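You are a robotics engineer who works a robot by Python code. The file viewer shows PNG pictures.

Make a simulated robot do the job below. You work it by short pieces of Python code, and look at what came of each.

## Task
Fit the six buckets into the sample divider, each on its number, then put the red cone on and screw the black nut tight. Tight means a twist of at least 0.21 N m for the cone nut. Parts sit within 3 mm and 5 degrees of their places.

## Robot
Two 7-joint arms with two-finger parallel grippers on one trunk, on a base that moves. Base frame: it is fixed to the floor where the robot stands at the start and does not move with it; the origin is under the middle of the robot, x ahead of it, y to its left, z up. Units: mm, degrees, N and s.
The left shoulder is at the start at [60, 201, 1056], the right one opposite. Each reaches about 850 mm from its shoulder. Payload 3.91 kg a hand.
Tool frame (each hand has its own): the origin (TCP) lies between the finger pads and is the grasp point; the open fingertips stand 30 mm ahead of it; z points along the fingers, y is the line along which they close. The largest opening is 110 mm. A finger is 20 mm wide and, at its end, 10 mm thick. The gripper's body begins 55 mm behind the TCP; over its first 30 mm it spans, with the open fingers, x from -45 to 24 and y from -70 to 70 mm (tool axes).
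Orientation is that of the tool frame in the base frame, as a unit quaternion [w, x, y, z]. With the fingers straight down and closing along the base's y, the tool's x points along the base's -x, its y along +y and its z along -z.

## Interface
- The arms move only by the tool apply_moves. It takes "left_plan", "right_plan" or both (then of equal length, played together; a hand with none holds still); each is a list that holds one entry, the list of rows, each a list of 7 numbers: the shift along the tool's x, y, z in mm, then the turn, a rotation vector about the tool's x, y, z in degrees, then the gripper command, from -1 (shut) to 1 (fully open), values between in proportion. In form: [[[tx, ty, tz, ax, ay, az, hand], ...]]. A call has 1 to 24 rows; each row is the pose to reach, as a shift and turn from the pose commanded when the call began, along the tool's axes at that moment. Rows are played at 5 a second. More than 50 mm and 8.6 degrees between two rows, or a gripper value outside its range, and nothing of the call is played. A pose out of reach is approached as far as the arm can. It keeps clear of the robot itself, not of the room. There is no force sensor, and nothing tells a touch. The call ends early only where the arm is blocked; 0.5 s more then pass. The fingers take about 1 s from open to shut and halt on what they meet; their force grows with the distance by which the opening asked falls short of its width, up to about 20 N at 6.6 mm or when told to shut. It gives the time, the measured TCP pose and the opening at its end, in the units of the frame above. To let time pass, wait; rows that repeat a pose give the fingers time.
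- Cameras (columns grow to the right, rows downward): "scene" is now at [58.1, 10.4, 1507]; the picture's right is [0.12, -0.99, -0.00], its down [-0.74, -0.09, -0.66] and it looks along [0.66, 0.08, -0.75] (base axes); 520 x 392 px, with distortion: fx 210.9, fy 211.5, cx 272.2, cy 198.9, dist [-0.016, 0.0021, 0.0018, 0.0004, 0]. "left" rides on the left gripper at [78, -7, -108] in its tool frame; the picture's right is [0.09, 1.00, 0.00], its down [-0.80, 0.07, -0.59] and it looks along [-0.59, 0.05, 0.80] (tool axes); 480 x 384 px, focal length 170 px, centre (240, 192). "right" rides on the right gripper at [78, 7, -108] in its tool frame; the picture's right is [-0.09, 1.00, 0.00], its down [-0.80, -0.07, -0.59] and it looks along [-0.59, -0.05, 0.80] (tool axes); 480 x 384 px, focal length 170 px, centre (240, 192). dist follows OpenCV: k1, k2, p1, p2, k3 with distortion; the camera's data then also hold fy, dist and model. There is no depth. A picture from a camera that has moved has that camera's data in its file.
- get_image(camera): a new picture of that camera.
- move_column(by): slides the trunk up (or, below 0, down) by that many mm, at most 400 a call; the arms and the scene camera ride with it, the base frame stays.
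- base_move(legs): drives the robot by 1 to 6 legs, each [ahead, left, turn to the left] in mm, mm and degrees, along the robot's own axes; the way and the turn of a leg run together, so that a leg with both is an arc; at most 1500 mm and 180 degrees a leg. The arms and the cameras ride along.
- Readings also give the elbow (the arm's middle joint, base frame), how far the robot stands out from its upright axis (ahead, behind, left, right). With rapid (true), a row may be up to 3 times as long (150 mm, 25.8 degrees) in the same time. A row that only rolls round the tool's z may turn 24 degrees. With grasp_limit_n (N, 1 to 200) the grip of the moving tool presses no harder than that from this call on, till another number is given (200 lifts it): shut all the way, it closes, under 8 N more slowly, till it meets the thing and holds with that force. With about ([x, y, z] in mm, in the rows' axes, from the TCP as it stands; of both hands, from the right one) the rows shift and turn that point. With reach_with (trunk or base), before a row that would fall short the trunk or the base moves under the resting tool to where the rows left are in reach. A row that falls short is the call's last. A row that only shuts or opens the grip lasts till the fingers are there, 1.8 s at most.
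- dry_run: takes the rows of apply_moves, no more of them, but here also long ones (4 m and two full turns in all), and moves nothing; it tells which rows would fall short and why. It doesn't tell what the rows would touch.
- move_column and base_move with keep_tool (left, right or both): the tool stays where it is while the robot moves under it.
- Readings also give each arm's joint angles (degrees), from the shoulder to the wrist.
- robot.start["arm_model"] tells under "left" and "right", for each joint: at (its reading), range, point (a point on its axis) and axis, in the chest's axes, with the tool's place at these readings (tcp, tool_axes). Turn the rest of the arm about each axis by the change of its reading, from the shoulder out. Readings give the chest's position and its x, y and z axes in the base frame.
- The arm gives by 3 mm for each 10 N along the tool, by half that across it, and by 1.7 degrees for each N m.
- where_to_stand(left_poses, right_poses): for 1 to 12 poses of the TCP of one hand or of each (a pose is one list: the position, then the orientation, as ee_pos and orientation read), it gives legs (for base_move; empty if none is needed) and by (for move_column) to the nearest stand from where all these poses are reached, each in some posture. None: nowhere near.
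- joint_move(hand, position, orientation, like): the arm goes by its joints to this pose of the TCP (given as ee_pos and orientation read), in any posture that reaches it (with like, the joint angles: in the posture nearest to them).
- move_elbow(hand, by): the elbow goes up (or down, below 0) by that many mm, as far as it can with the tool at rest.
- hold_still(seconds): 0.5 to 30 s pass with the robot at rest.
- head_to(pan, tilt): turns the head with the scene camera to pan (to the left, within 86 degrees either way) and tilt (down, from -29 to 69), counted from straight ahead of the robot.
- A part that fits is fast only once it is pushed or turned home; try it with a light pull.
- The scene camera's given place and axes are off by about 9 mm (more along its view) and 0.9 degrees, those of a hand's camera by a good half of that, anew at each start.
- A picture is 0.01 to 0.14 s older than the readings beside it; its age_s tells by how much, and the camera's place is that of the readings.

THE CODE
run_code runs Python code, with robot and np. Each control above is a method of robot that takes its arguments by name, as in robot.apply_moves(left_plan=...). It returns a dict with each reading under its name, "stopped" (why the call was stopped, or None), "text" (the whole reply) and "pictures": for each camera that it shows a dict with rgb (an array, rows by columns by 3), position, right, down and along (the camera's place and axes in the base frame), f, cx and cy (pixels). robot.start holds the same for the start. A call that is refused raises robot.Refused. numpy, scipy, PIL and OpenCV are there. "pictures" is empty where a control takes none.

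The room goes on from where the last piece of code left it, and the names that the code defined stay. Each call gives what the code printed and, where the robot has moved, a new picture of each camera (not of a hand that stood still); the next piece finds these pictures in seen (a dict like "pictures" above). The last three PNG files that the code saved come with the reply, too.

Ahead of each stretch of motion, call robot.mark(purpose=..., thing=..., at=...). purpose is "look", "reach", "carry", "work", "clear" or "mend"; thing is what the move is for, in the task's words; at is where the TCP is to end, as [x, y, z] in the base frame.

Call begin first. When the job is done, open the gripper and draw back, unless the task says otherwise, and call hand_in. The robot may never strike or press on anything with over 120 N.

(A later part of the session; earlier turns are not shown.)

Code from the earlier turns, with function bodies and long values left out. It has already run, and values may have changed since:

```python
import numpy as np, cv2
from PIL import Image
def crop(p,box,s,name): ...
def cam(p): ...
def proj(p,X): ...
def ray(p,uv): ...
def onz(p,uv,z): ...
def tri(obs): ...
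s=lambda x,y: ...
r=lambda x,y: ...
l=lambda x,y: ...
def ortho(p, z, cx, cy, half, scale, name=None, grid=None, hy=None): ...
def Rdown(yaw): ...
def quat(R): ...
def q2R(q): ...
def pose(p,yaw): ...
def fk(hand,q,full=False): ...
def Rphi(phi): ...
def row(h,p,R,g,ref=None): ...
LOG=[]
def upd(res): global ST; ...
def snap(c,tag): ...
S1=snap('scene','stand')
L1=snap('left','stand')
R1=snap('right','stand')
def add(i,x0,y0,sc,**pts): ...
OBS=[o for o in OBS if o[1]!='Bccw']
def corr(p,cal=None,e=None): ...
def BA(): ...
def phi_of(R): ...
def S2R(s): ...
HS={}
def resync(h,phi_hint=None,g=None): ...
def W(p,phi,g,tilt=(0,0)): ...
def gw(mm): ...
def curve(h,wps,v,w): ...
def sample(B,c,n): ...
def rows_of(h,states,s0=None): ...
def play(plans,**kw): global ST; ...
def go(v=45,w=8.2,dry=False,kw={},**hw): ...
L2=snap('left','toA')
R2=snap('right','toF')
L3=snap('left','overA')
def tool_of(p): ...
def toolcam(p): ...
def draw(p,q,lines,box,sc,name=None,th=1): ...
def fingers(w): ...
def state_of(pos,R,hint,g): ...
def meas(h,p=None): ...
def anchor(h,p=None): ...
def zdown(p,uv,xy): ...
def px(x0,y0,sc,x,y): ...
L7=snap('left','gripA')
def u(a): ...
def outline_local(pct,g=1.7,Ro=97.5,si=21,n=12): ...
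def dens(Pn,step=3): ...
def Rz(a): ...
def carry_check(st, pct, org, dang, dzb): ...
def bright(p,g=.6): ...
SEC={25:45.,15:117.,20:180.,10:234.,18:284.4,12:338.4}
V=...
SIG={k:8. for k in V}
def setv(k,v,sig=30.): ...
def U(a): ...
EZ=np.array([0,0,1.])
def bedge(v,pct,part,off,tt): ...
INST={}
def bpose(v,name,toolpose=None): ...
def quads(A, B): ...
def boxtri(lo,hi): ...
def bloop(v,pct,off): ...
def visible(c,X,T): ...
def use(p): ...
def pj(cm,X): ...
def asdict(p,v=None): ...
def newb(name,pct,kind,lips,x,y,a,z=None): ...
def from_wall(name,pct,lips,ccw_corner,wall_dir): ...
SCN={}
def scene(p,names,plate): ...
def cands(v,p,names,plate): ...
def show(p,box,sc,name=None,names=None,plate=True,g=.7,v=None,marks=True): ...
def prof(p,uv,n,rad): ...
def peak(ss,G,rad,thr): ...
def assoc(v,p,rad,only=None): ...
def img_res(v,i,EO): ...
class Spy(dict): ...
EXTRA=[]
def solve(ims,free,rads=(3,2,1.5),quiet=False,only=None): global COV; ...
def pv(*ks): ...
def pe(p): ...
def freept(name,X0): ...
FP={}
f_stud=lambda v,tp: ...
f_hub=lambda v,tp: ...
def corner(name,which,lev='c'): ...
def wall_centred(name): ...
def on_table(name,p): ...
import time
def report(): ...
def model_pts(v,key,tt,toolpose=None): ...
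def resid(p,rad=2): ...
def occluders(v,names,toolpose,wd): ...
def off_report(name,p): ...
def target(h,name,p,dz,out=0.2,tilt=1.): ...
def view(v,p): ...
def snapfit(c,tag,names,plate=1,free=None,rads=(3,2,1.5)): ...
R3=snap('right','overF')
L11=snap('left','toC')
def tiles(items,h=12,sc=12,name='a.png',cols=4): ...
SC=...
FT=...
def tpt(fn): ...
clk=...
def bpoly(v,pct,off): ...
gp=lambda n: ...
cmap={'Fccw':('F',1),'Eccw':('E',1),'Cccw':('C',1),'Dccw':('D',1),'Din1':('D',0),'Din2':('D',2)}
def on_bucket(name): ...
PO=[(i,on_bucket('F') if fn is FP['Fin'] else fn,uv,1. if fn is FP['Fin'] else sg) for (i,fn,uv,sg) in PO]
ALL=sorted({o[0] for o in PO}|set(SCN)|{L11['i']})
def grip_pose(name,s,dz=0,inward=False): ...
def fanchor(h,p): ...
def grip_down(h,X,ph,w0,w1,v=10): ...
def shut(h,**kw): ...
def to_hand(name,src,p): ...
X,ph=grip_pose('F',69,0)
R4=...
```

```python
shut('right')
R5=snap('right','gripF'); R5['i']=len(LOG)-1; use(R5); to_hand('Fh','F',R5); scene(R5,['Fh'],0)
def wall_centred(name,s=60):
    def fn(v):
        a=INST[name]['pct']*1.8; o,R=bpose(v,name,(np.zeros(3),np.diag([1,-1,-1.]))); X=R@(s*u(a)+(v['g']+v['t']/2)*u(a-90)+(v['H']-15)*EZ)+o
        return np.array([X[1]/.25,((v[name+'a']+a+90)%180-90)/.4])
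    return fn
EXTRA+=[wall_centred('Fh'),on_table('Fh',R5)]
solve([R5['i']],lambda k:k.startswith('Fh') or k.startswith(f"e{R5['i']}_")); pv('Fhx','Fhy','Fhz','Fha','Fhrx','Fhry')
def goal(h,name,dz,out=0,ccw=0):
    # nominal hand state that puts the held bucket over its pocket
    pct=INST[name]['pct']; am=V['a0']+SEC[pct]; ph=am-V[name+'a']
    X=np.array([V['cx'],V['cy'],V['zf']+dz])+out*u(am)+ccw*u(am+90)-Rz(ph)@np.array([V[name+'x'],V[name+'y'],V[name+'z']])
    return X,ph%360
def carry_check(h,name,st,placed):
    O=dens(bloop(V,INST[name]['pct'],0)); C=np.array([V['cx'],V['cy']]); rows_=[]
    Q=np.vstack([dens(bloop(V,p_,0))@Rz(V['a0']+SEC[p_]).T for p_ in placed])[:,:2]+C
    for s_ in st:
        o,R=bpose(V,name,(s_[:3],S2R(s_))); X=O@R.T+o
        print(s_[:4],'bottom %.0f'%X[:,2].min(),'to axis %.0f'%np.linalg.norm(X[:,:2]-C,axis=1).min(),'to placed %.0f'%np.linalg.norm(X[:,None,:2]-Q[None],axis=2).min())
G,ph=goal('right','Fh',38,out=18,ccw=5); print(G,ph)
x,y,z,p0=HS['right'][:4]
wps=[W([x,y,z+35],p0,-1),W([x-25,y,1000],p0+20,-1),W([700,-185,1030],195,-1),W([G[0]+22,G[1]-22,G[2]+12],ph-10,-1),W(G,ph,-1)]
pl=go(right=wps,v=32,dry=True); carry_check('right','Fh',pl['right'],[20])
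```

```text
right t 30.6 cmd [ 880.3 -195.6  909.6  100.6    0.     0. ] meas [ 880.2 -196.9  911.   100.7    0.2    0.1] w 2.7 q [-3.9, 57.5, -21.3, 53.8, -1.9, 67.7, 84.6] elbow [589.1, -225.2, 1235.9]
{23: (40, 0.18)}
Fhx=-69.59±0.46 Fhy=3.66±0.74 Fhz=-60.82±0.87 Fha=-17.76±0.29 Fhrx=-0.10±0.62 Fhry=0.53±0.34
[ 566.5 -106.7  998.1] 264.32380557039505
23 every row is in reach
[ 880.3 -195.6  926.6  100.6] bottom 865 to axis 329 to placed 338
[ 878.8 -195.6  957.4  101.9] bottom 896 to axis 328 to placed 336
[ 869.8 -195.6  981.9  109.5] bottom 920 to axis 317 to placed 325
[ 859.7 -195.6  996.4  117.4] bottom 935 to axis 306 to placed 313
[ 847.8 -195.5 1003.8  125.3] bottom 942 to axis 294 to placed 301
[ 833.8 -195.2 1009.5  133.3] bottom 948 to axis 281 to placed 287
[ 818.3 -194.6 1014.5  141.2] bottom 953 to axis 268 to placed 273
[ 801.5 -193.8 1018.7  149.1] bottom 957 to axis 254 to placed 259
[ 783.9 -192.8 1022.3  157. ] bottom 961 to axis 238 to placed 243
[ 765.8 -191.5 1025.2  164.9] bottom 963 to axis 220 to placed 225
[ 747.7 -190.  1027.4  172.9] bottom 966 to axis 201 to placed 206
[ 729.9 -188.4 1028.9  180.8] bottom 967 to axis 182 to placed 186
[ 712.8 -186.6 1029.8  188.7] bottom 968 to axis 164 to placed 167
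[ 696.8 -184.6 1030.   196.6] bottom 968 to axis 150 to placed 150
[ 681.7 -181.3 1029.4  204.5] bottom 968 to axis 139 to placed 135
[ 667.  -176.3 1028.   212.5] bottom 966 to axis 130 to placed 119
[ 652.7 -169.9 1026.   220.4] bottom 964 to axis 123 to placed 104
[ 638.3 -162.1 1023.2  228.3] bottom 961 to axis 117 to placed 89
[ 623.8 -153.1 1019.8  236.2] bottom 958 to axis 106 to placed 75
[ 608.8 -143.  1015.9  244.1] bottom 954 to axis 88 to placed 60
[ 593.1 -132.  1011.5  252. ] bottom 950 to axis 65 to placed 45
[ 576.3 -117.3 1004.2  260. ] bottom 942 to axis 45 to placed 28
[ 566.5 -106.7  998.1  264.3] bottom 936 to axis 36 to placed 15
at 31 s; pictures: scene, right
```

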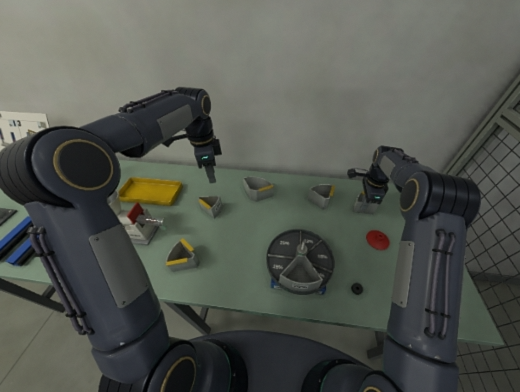

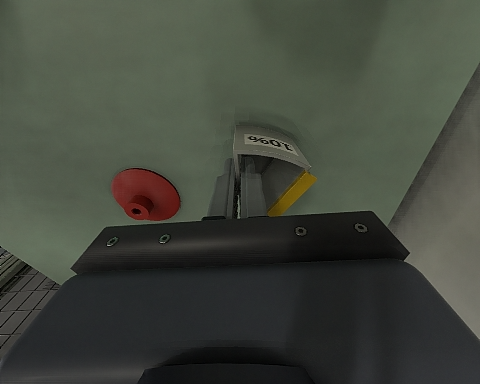

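```python
robot.mark(purpose='carry',thing='10 % bucket',at=goal('right','Fh',0)[0].round().tolist())
go(right=wps,v=32)
R6=snapfit('right','hovF',['Fh','Ap'],free=lambda k:k.startswith('Ap')); off_report('Fh',R6); off_report('Ap',R6)
show(R6,(120,70,380,230),6,'a.png');
```

```text
right t 35.7 cmd [ 566.5 -106.7  998.1  264.3    0.     0. ] meas [ 565.6 -107.2  997.7  264.3    0.3    0.2] w 2.7 q [-14.5, 14.4, 9.7, 119.6, -24.5, 57.1, -32.9] elbow [403.0, -315.4, 1373.5]
{24: (133, 0.23)}
24 hovF [-2.02, 0.35, -0.51, -0.01, 0.12, 0.07]
Fh offset at middle (out,ccw,up) [18.12, 2.8, 37.43] tilt,yaw [-0.64, 0.6, 0.24]
   gaps ccw rib [4.63, 4.29] cw rib [9.62, 9.96] rim [-17.27, -17.31, -16.08] heights [37.8, 36.8, 37.9, 37.4, 37.0]
Ap offset at middle (out,ccw,up) [2.66, -11.18, -10.58] tilt,yaw [0.01, 0.03, -0.69]
   gaps ccw rib [11.79, 12.73] cw rib [-5.62, -6.55] rim [3.91, -2.48, -7.59] heights [-10.6, -10.6, -10.6, -10.6, -10.6]
at 36 s; pictures: scene, right, a.png
```

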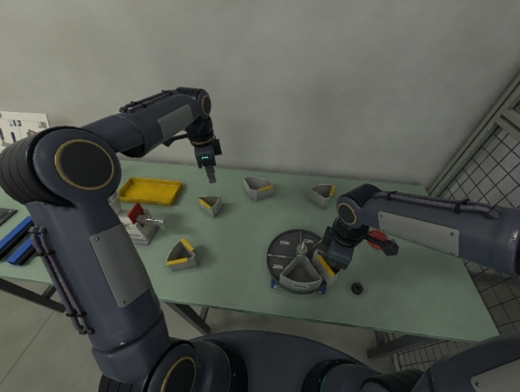

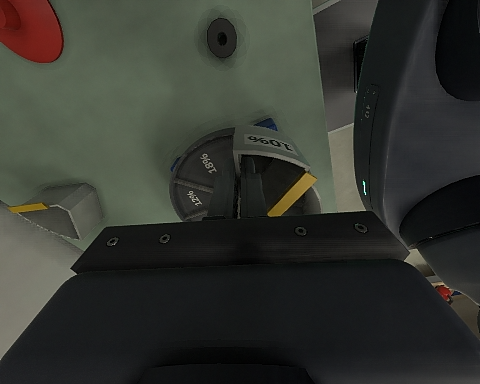

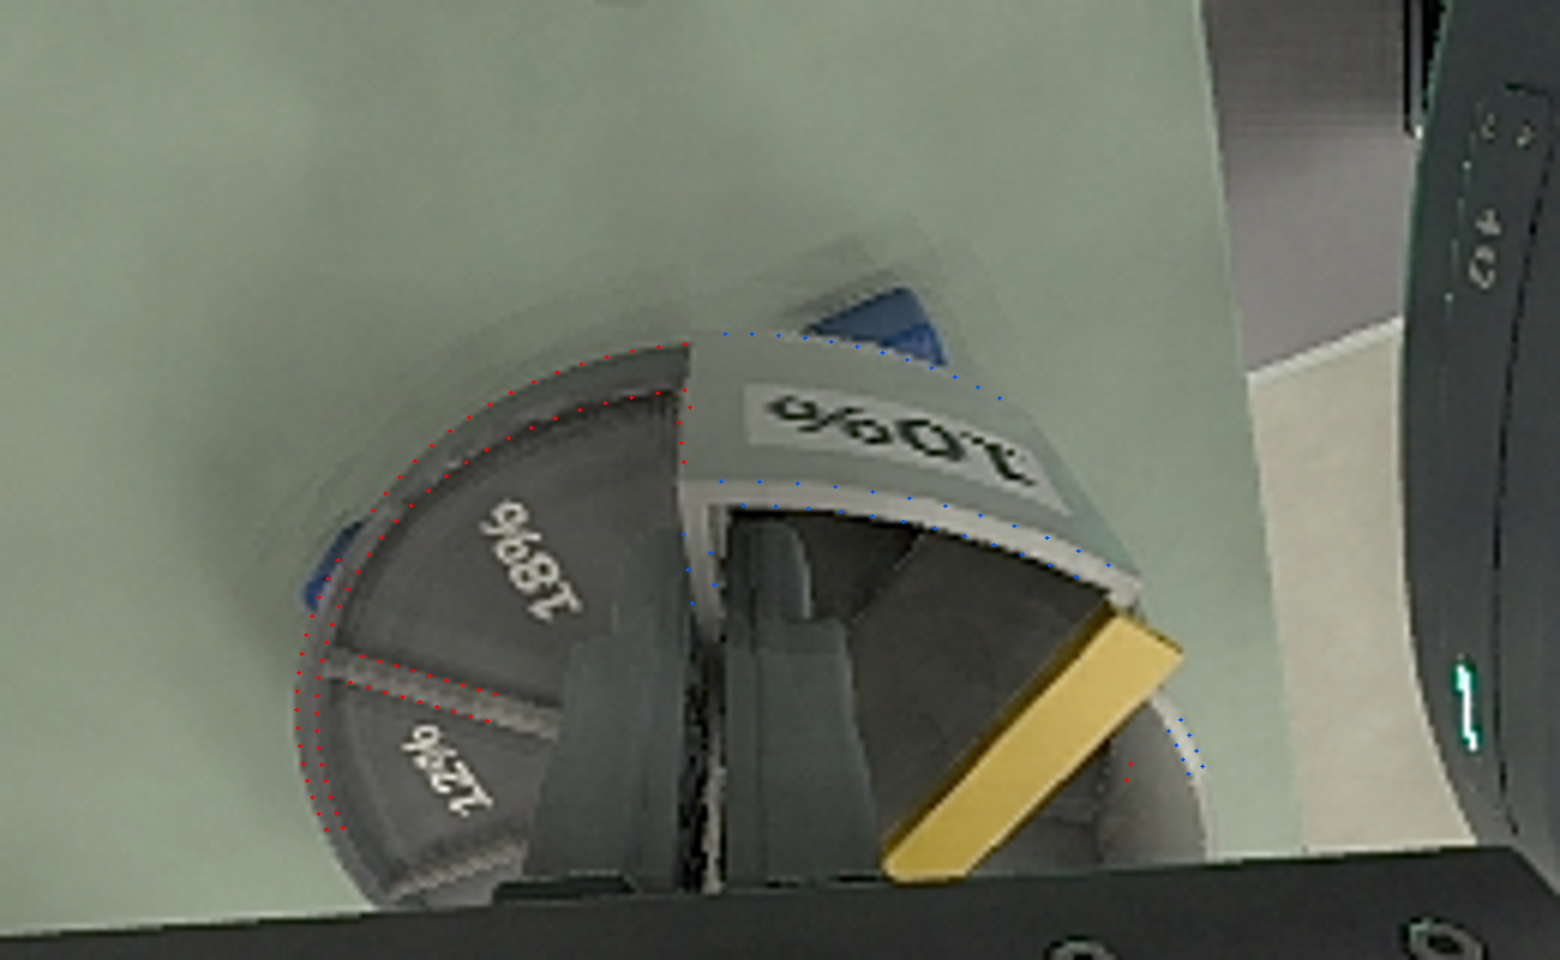

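```python
def seat(name,pct,lips):
    INST[name]=dict(pct=pct,kind='free',lips=lips)
    setv(name+'x',V['cx'],1.);setv(name+'y',V['cy'],1.);setv(name+'z',V['zf'],1.);setv(name+'a',V['a0']+SEC[pct],.7);setv(name+'rx',0,.2);setv(name+'ry',0,.2)
seat('Ap',20,[])
def level(name,p):
    def fn(v):
        cm,tp=view(v,p); o,R=bpose(v,name,tp); return np.degrees(R[:2,2])/.2
    return fn
EXTRA+=[level('Ah',L7),level('Fh',R5)]
def solve_all(rads=(2,1.5)):
    global ALL
    ALL=sorted(set(ALL)|set(SCN)); t0=time.time(); solve(ALL,None,rads=rads); report(); print('s',round(time.time()-t0))
SIG['Ri']=8
solve_all(); pv('Fhx','Fhy','Fhz','Fha','Fhrx','Fhry'); [pe(p) for p in (R1,R2,R3,R4,R5,R6)]
off_report('Fh',R6)
TG=target('right','Fh',R6,14.,out=.2,tilt=.7)
mid=(HS['right']+TG)/2; mid[:2]=HS['right'][:2]*.45+TG[:2]*.55
go(right=[mid,TG],v=9)
R7=snapfit('right','nearF',['Fh','Ap']); off_report('Fh',R7)
show(R7,(140,80,360,230),7,'a.png');
```

```text
{0: (18, 0.32), 1: (12, 0.4), 2: (12, 0.46), 3: (672, 0.22), 4: (502, 0.13), 5: (558, 0.14), 6: (297, 0.16), 7: (136, 0.2), 9: (178, 0.19), 11: (8, 0.59), 12: (258, 0.25), 13: (183, 0.27), 14: (98, 0.44), 15: (218, 0.2), 17: (222, 0.23), 18: (208, 0.28), 19: (89, 0.37), 20: (130, 0.17), 22: (52, 0.28), 23: (40, 0.22), 24: (131, 0.23)}
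cx=579.90±0.24 cy=-19.37±0.24 a0=12.60±0.08 zf=899.76±0.91 hr=8.47±0.37 wr=0.97±0.10 Ri=98.76±0.16 Rp=103.24±0.15 zt=909.73±0.89 zb=893.48±0.90 rh=14.87±0.23 zh=964.44±1.01 zs=1003.51±1.71
g=2.42±0.11 t=2.86±0.04 Ro=97.80±0.22 ci=17.41 H=60.35±0.47 ztab=849.64±1.02
scene0=-0.49±1.66 scene1=-4.58±1.76 scene2=8.95±1.22 scene3=0.54±0.14 scene4=0.47±0.14 scene5=-0.73±0.12
left0=-3.49±0.18 left1=4.92±0.57 left2=8.80±0.79 left3=0.32±0.07 left4=-0.27±0.06 left5=-0.50±0.05
right0=1.52±0.18 right1=2.88±0.57 right2=3.59±0.81 right3=-0.06±0.08 right4=-0.26±0.08 right5=-0.14±0.06
s 49
Fhx=-69.08±0.50 Fhy=3.67±0.43 Fhz=-60.50±1.27 Fha=-17.83±0.26 Fhrx=0.03±0.21 Fhry=0.27±0.18
5 stand [-0.44, 0.17, 0.63, -0.07, -0.01, 0.05]
7 toF [0.57, -0.69, 0.35, -0.04, -0.08, -0.03]
19 overF [-0.96, 0.13, 0.14, 0.01, 0.03, -0.0]
22 atF [-1.14, 0.46, -0.13, 0.04, -0.01, 0.02]
23 gripF [0.0, -0.0, -0.11, -0.0, -0.0, -0.0]
24 hovF [-1.44, 0.28, -0.47, -0.01, 0.09, 0.05]
Fh offset at middle (out,ccw,up) [18.5, 3.13, 37.54] tilt,yaw [-0.4, 0.4, 0.12]
   gaps ccw rib [4.27, 4.1] cw rib [10.07, 10.23] rim [-17.65, -17.58, -16.22] heights [37.8, 37.1, 37.9, 37.5, 37.3]
delta [4.21, 18.4, -23.42, -0.12, -0.37, -0.14, 0.0]
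right t 36.9 cmd [570.7 -88.3 974.7 264.2  -0.4  -0.1] meas [570.  -88.2 974.3 264.2  -0.3  -0.2] w 2.7 q [-16.4, 19.9, 9.2, 119.1, -27.3, 53.4, -28.1] elbow [427.2, -297.0, 1367.4]
{25: (184, 0.27)}
25 nearF [-2.33, 0.13, -0.9, 0.01, 0.07, 0.05]
Fh offset at middle (out,ccw,up) [-0.27, 0.37, 13.83] tilt,yaw [0.2, 0.01, -0.13]
   gaps ccw rib [0.93, 1.1] cw rib [1.81, 1.63] rim [1.06, 1.22, 1.36] heights [13.8, 13.9, 13.8, 13.7, 13.8]
at 37 s; pictures: scene, right, a.png
```

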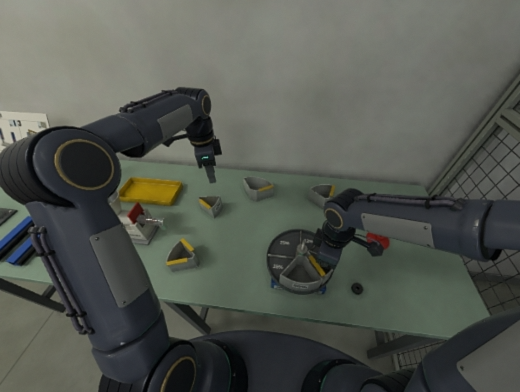

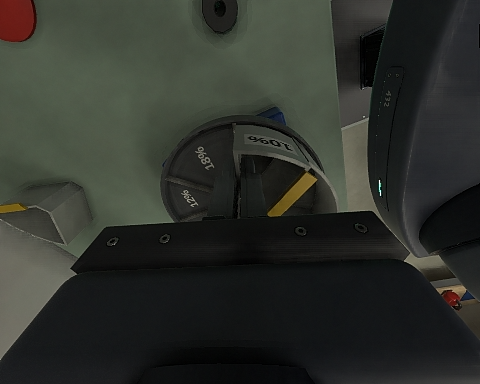

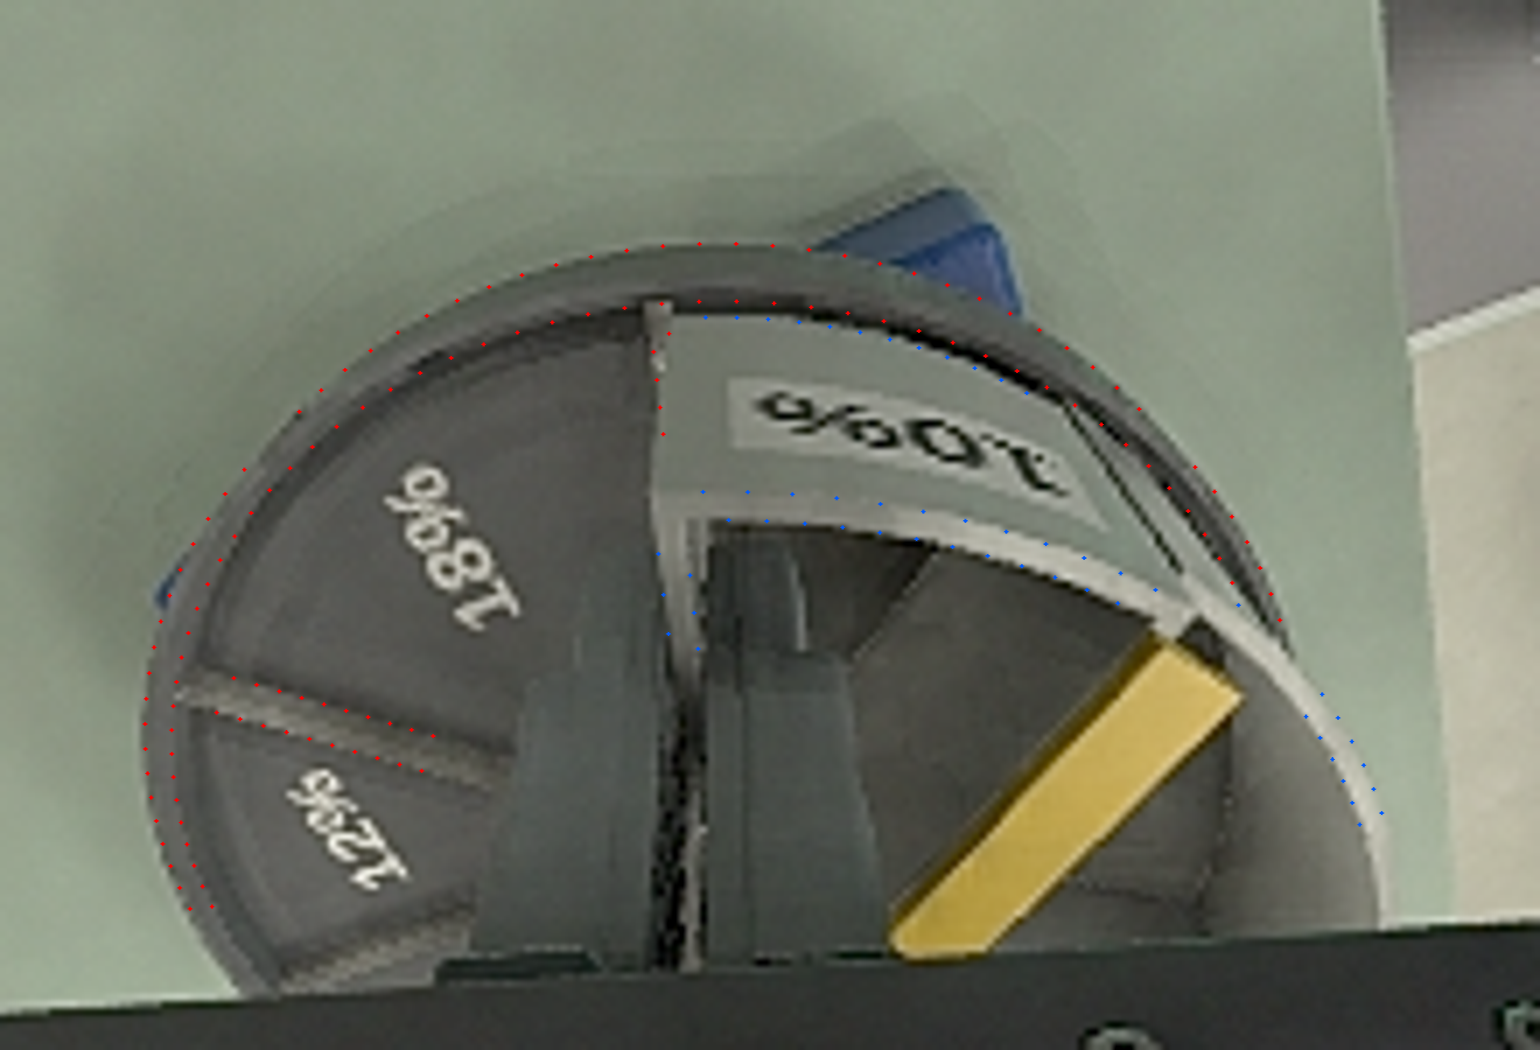

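```python
TG=target('right','Fh',R7,-0.6,out=.1,tilt=.5); TG[:3]+=-.25*u(V['a0']+SEC[10]+90)
m1=TG.copy(); m1[2]=HS['right'][2]-2.5
go(right=[m1,TG],v=4)
R8=snapfit('right','downF',['Fh','Ap']); off_report('Fh',R8)
show(R8,(140,80,360,230),7,'a.png');
```

```text
delta [-0.36, -0.2, -14.46, 0.13, 0.04, 0.09, 0.0]
right t 38.0 cmd [570.1 -88.4 960.2 264.3  -0.3  -0. ] meas [569.3 -88.4 961.1 264.2  -0.3  -0.2] w 2.7 q [-16.2, 21.5, 8.5, 120.4, -28.6, 50.7, -27.1] elbow [434.3, -289.9, 1367.1]
{26: (166, 0.26)}
26 downF [-2.12, -0.1, -0.53, 0.04, -0.01, 0.02]
Fh offset at middle (out,ccw,up) [0.45, -0.41, -0.84] tilt,yaw [0.22, 0.02, -0.12]
   gaps ccw rib [1.9, 2.07] cw rib [1.28, 1.11] rim [0.61, 0.51, 0.44] heights [-0.8, -0.7, -0.8, -1.0, -0.9]
at 38 s; pictures: scene, right, a.png
```

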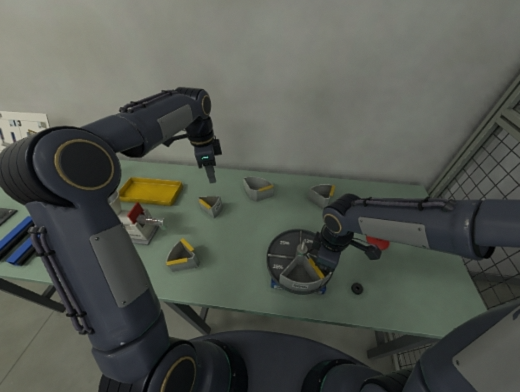

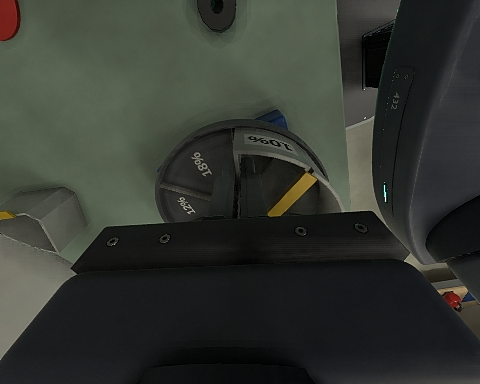

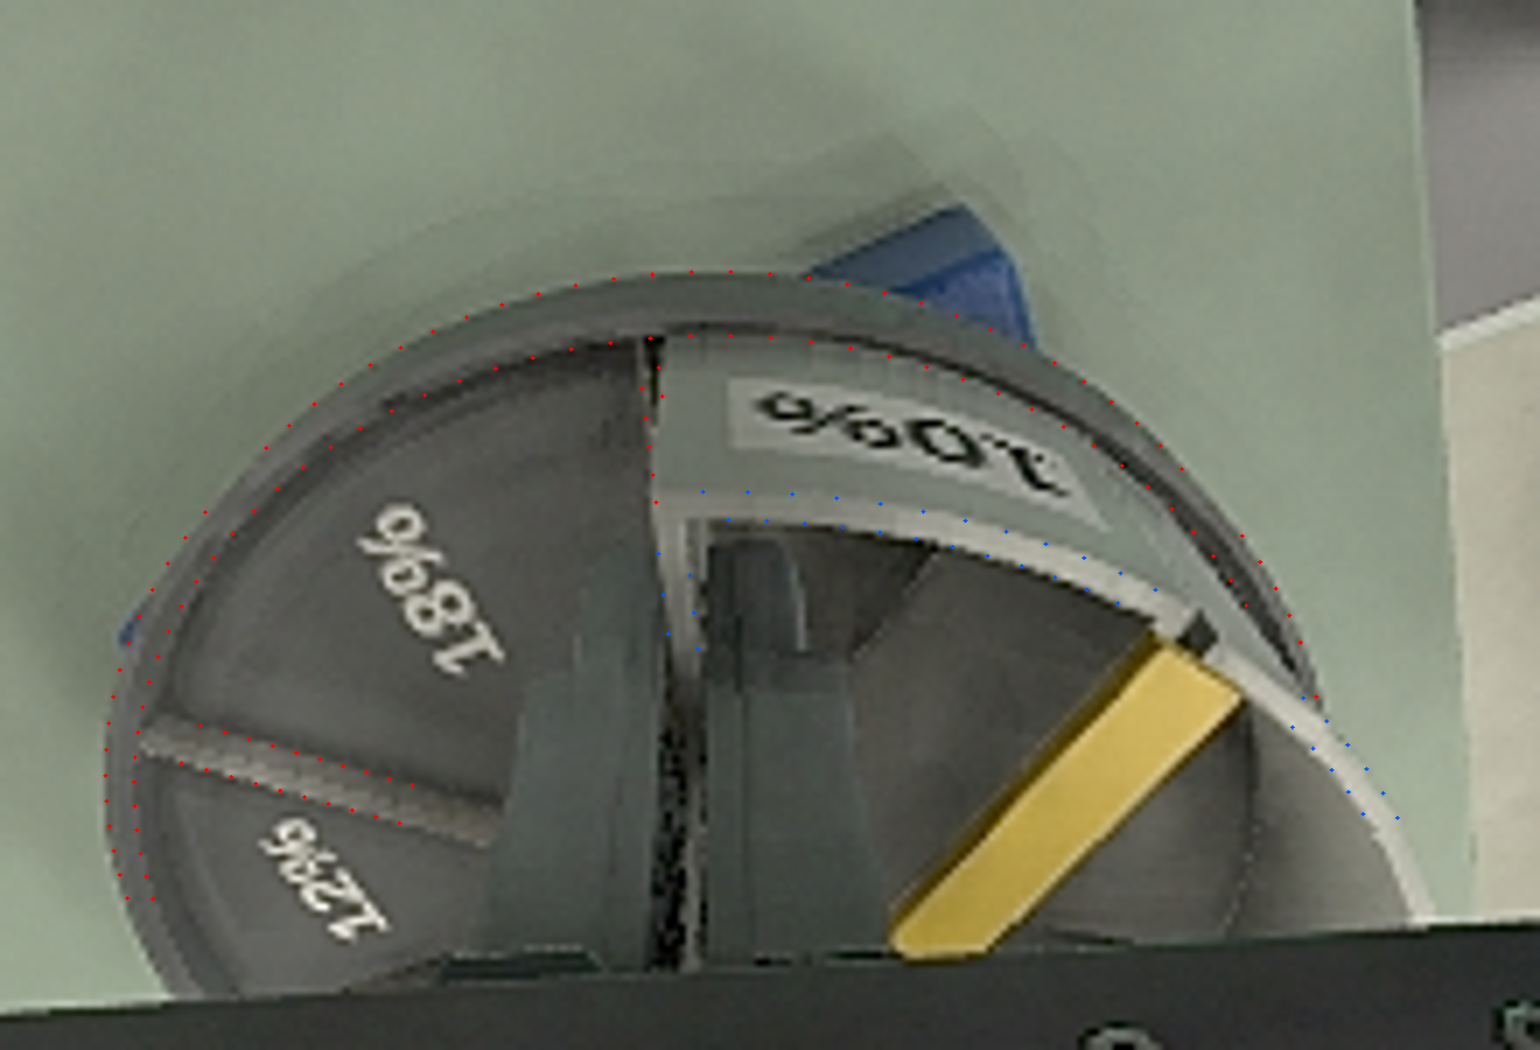

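```python
seat('Fp',10,[-1])
robot.mark(purpose='clear',thing='10 % bucket',at=[570,-88,1020])
s_=HS['right'].copy(); s_[6]=gw(18); play({'right':[s_]})
X,ph=grip_pose('E',56,-2,inward=True); print(X,ph)
fanchor('right',R8)
x,y,z,p0=HS['right'][:4]; tl=HS['right'][4:6]
robot.mark(purpose='reach',thing='18 % bucket',at=X.round().tolist())
go(right=[W([x,y,z+35],p0,gw(18),tl),W([x+20,y,z+65],p0-1,gw(18),tl),W([740,-55,1030],252,gw(30),tl),W([X[0]-10,X[1]-3,1000],ph+1,gw(36),tl),W([X[0],X[1],970],ph,gw(36),tl)],v=32)
R9=snapfit('right','overE',['E'],0,free=lambda k:False);S12=snap('scene','overE')
show(R9,(130,60,380,230),6,'a.png'); crop(S12,(250,215,350,305),10,'b.png')
```

```text
right t 39.0 cmd [570.1 -88.4 960.2 264.3  -0.3  -0. ] meas [569.1 -89.3 959.8 264.3  -0.4  -0.1] w 17.6 q [-16.2, 21.7, 8.5, 120.3, -28.6, 50.6, -27.0] elbow [434.3, -289.9, 1367.1]
[863.  -17.7 908. ] 243.5655370649949
anchor right [-1.32, 0.71, -0.42, -0.03, -0.0, -0.11]
right t 42.2 cmd [863.  -17.7 970.  243.6  -0.3  -0. ] meas [863.9 -20.  972.9 244.    0.   -0.3] w 38.3 q [-11.6, 63.3, 3.7, 40.1, -23.1, 81.7, -34.2] elbow [590.9, -174.3, 1221.8]
{27: (79, 0.35)}
27 overE [-1.52, 1.44, 0.16, 0.04, 0.08, 0.02]
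at 42 s; pictures: scene, right, a.png, b.png
```

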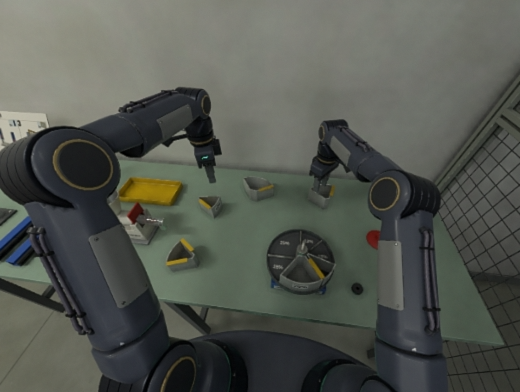

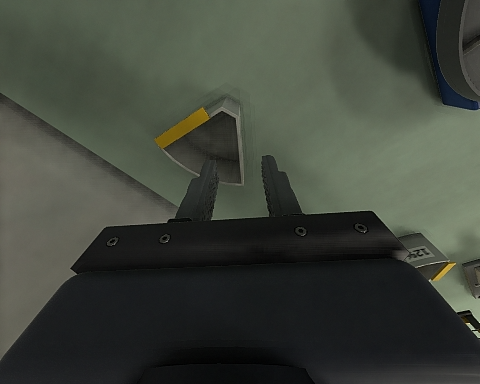

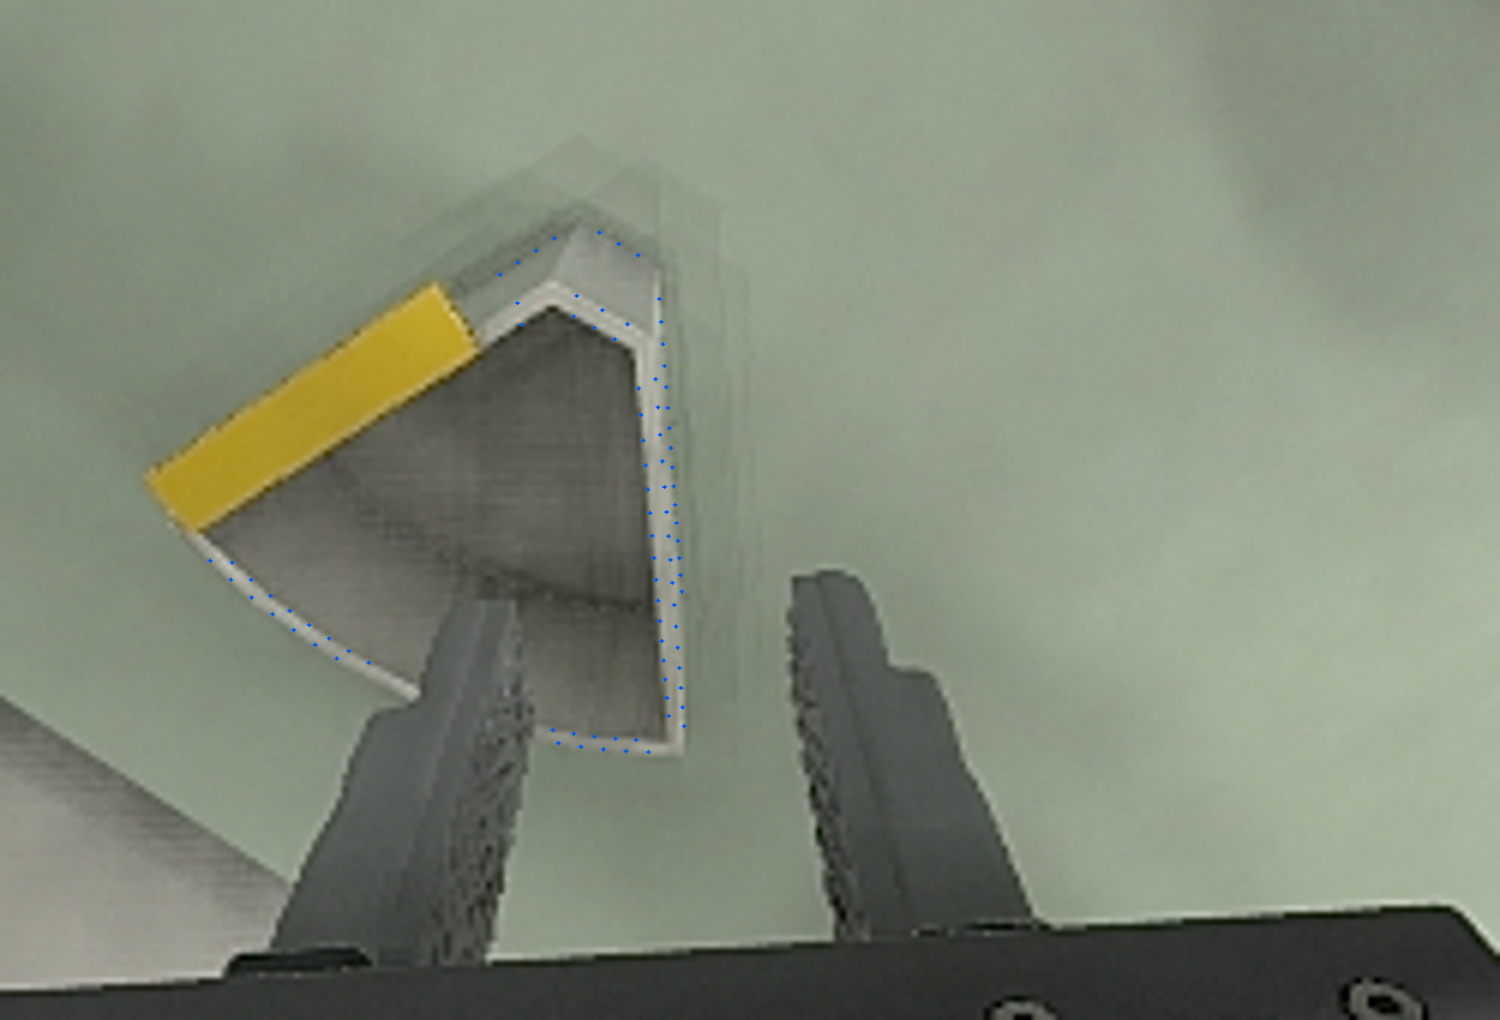

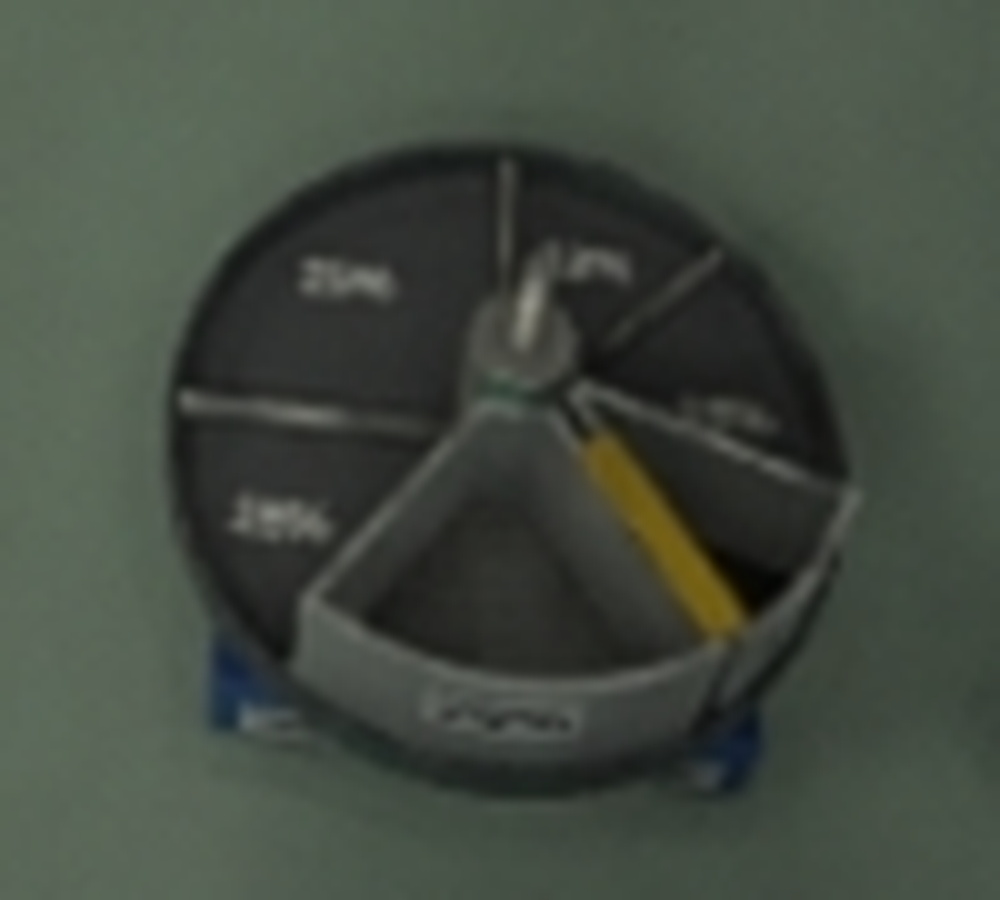

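```python
def refit(ims,prefixes,rads=(2,1.5)):
    idx=[p['i'] for p in ims]
    solve(idx,lambda k:any(k.startswith(f"e{i}_") for i in idx) or any(k[:len(n)]==n and k[len(n):] in('x','y','z','a','rx','ry') for n in prefixes),rads=rads)
refit([R2,R9],['E']); pv('Ex','Ey','Ea'); pe(R9)
fanchor('right',R9)
X,ph=grip_pose('E',56,-2,inward=True); print(X,ph)
def take(h,src,name,X,ph,tag,w0=30,w1=24):
    if not grip_down(h,X,ph,w0,w1): return None
    shut(h)
    p=snap(h,tag); p['i']=len(LOG)-1; use(p); to_hand(name,src,p); scene(p,[name],0)
    EXTRA.extend([wall_centred(name),on_table(name,p),level(name,p)])
    refit([p],[name],rads=(3,2,1.5)); pv(*[name+k for k in('x','y','z','a','rx','ry')]); return p
R10=take('right','E','Eh',X,ph,'gripE')
if R10: show(R10,(100,60,350,230),6,'a.png')
```

```text
{7: (137, 0.17), 27: (79, 0.3)}
Ex=835.08±0.43 Ey=-66.46±0.42 Ea=30.93±0.26
27 overE [-0.94, 0.98, 0.08, 0.03, 0.07, 0.01]
anchor right [0.75, -0.75, 2.83, 0.48, 0.48, -0.17]
[863.7 -18.1 908. ] 243.32683995207753
right t 44.6 cmd [863.7 -18.1 908.  243.3  -0.3  -0. ] meas [863.5 -17.2 906.8 242.9  -0.3  -0.4] w 23.5 q [-9.9, 67.1, 2.8, 44.1, -23.5, 73.8, -32.2] elbow [598.3, -172.7, 1201.5]
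right t 45.4 cmd [863.7 -18.1 908.  243.3  -0.3  -0. ] meas [864.5 -18.9 908.6 242.9  -0.2  -0.3] w 3.0 q [-9.9, 67.2, 2.9, 43.8, -23.4, 74.1, -32.3] elbow [603.4, -172.3, 1201.0]
{29: (47, 0.29)}
Ehx=56.62±0.30 Ehy=-3.83±0.33 Ehz=-57.75±0.43 Eha=147.69±0.32 Ehrx=-0.04±0.18 Ehry=0.22±0.19
at 45 s; pictures: scene, right, a.png
```

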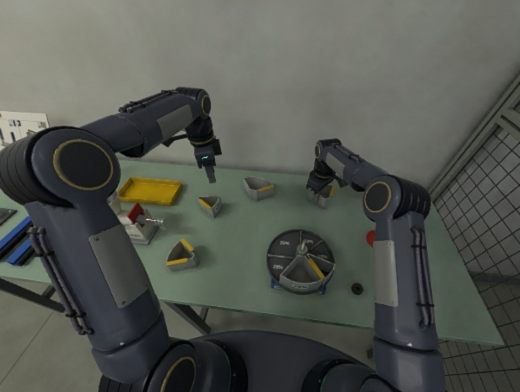

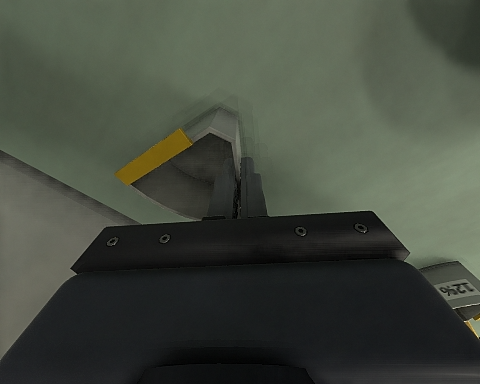

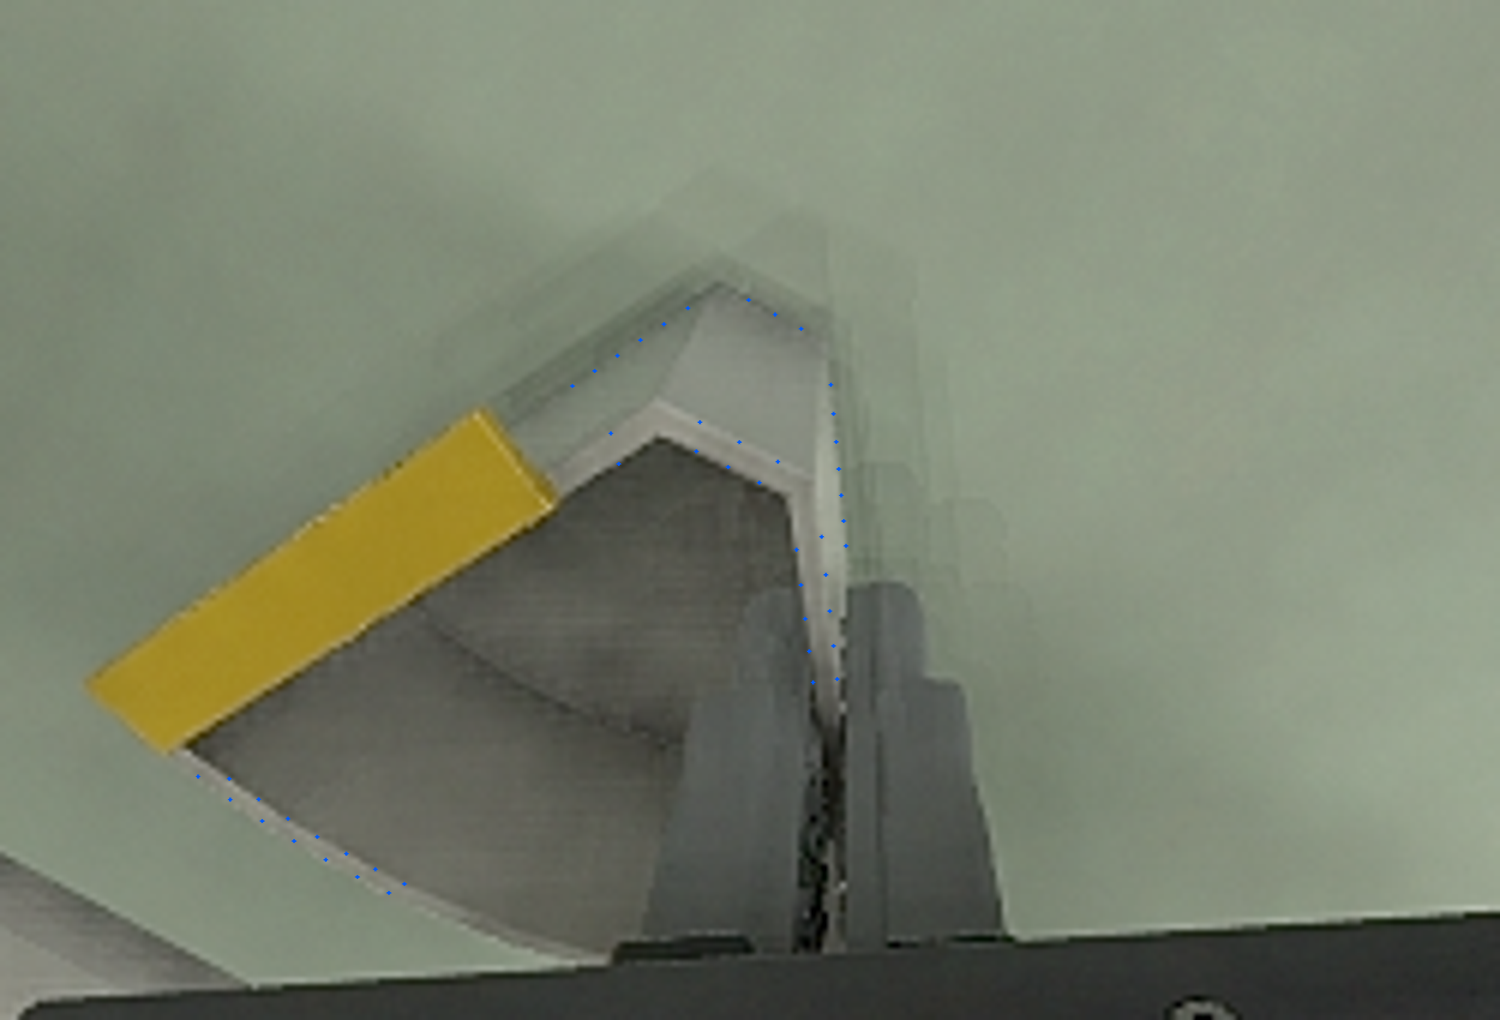

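```python
G,ph=goal('right','Eh',36,out=17,ccw=5); print(G,ph)
x,y,z,p0=HS['right'][:4]; tl=HS['right'][4:6]
wps=[W([x,y,z+35],p0,-1,tl),W([x-30,y-8,995],p0-16,-1,tl),W([730,-62,1015],185,-1,tl),W([G[0]+22,G[1]-4,G[2]+10],ph+7,-1,tl),W(G,ph,-1,tl)]
pl=go(right=wps,v=30,dry=True); carry_check('right','Eh',pl['right'],[20,10])
robot.mark(purpose='carry',thing='18 % bucket',at=goal('right','Eh',0)[0].round().tolist())
go(right=wps,v=30)
R11=snapfit('right','hovE',['Eh','Ap','Fp']); off_report('Eh',R11)
show(R11,(100,50,360,230),6,'a.png');
```

```text
[638.8 -64.4 993.5] 149.3078919889869
14 every row is in reach
[863.7 -18.1 924.4 243.3] bottom 867 to axis 268 to placed 270
[861.9 -18.6 954.1 242.4] bottom 896 to axis 266 to placed 268
[849.  -21.9 980.  235.3] bottom 922 to axis 249 to placed 252
[833.2 -26.3 995.2 227.1] bottom 938 to axis 230 to placed 232
[ 815.1  -32.6 1002.1  219. ] bottom 945 to axis 209 to placed 211
[ 795.4  -40.7 1007.5  210.8] bottom 950 to axis 187 to placed 189
[ 774.7  -49.1 1011.5  202.7] bottom 954 to axis 166 to placed 165
[ 753.7  -56.4 1014.   194.5] bottom 956 to axis 145 to placed 140
[ 733.3  -61.5 1015.   186.3] bottom 957 to axis 125 to placed 117
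[ 714.   -64.3 1014.2  178.2] bottom 957 to axis 105 to placed 95
[ 695.3  -66.6 1011.5  170. ] bottom 954 to axis 86 to placed 75
[ 675.6  -68.1 1007.2  161.9] bottom 949 to axis 67 to placed 55
[ 653.1  -67.6 1000.7  153.7] bottom 943 to axis 48 to placed 32
[638.8 -64.4 993.5 149.3] bottom 936 to axis 35 to placed 18
right t 48.8 cmd [638.8 -64.4 993.5 149.3  -0.3  -0. ] meas [636.8 -63.7 991.2 149.   -0.1  -0.3] w 3.0 q [-35.1, 28.1, -16.9, 103.9, -13.6, 56.3, 70.8] elbow [432.0, -228.2, 1369.0]
{30: (347, 0.6)}
30 hovE [-0.38, 0.13, -2.59, -0.15, -0.02, 0.12]
Eh offset at middle (out,ccw,up) [15.79, 5.27, 32.12] tilt,yaw [0.4, -0.62, 0.07]
   gaps ccw rib [5.5, 5.41] cw rib [14.33, 14.41] rim [-15.31, -14.96, -10.65] heights [31.7, 32.7, 31.6, 32.0, 32.5]
at 49 s; pictures: scene, right, a.png
```

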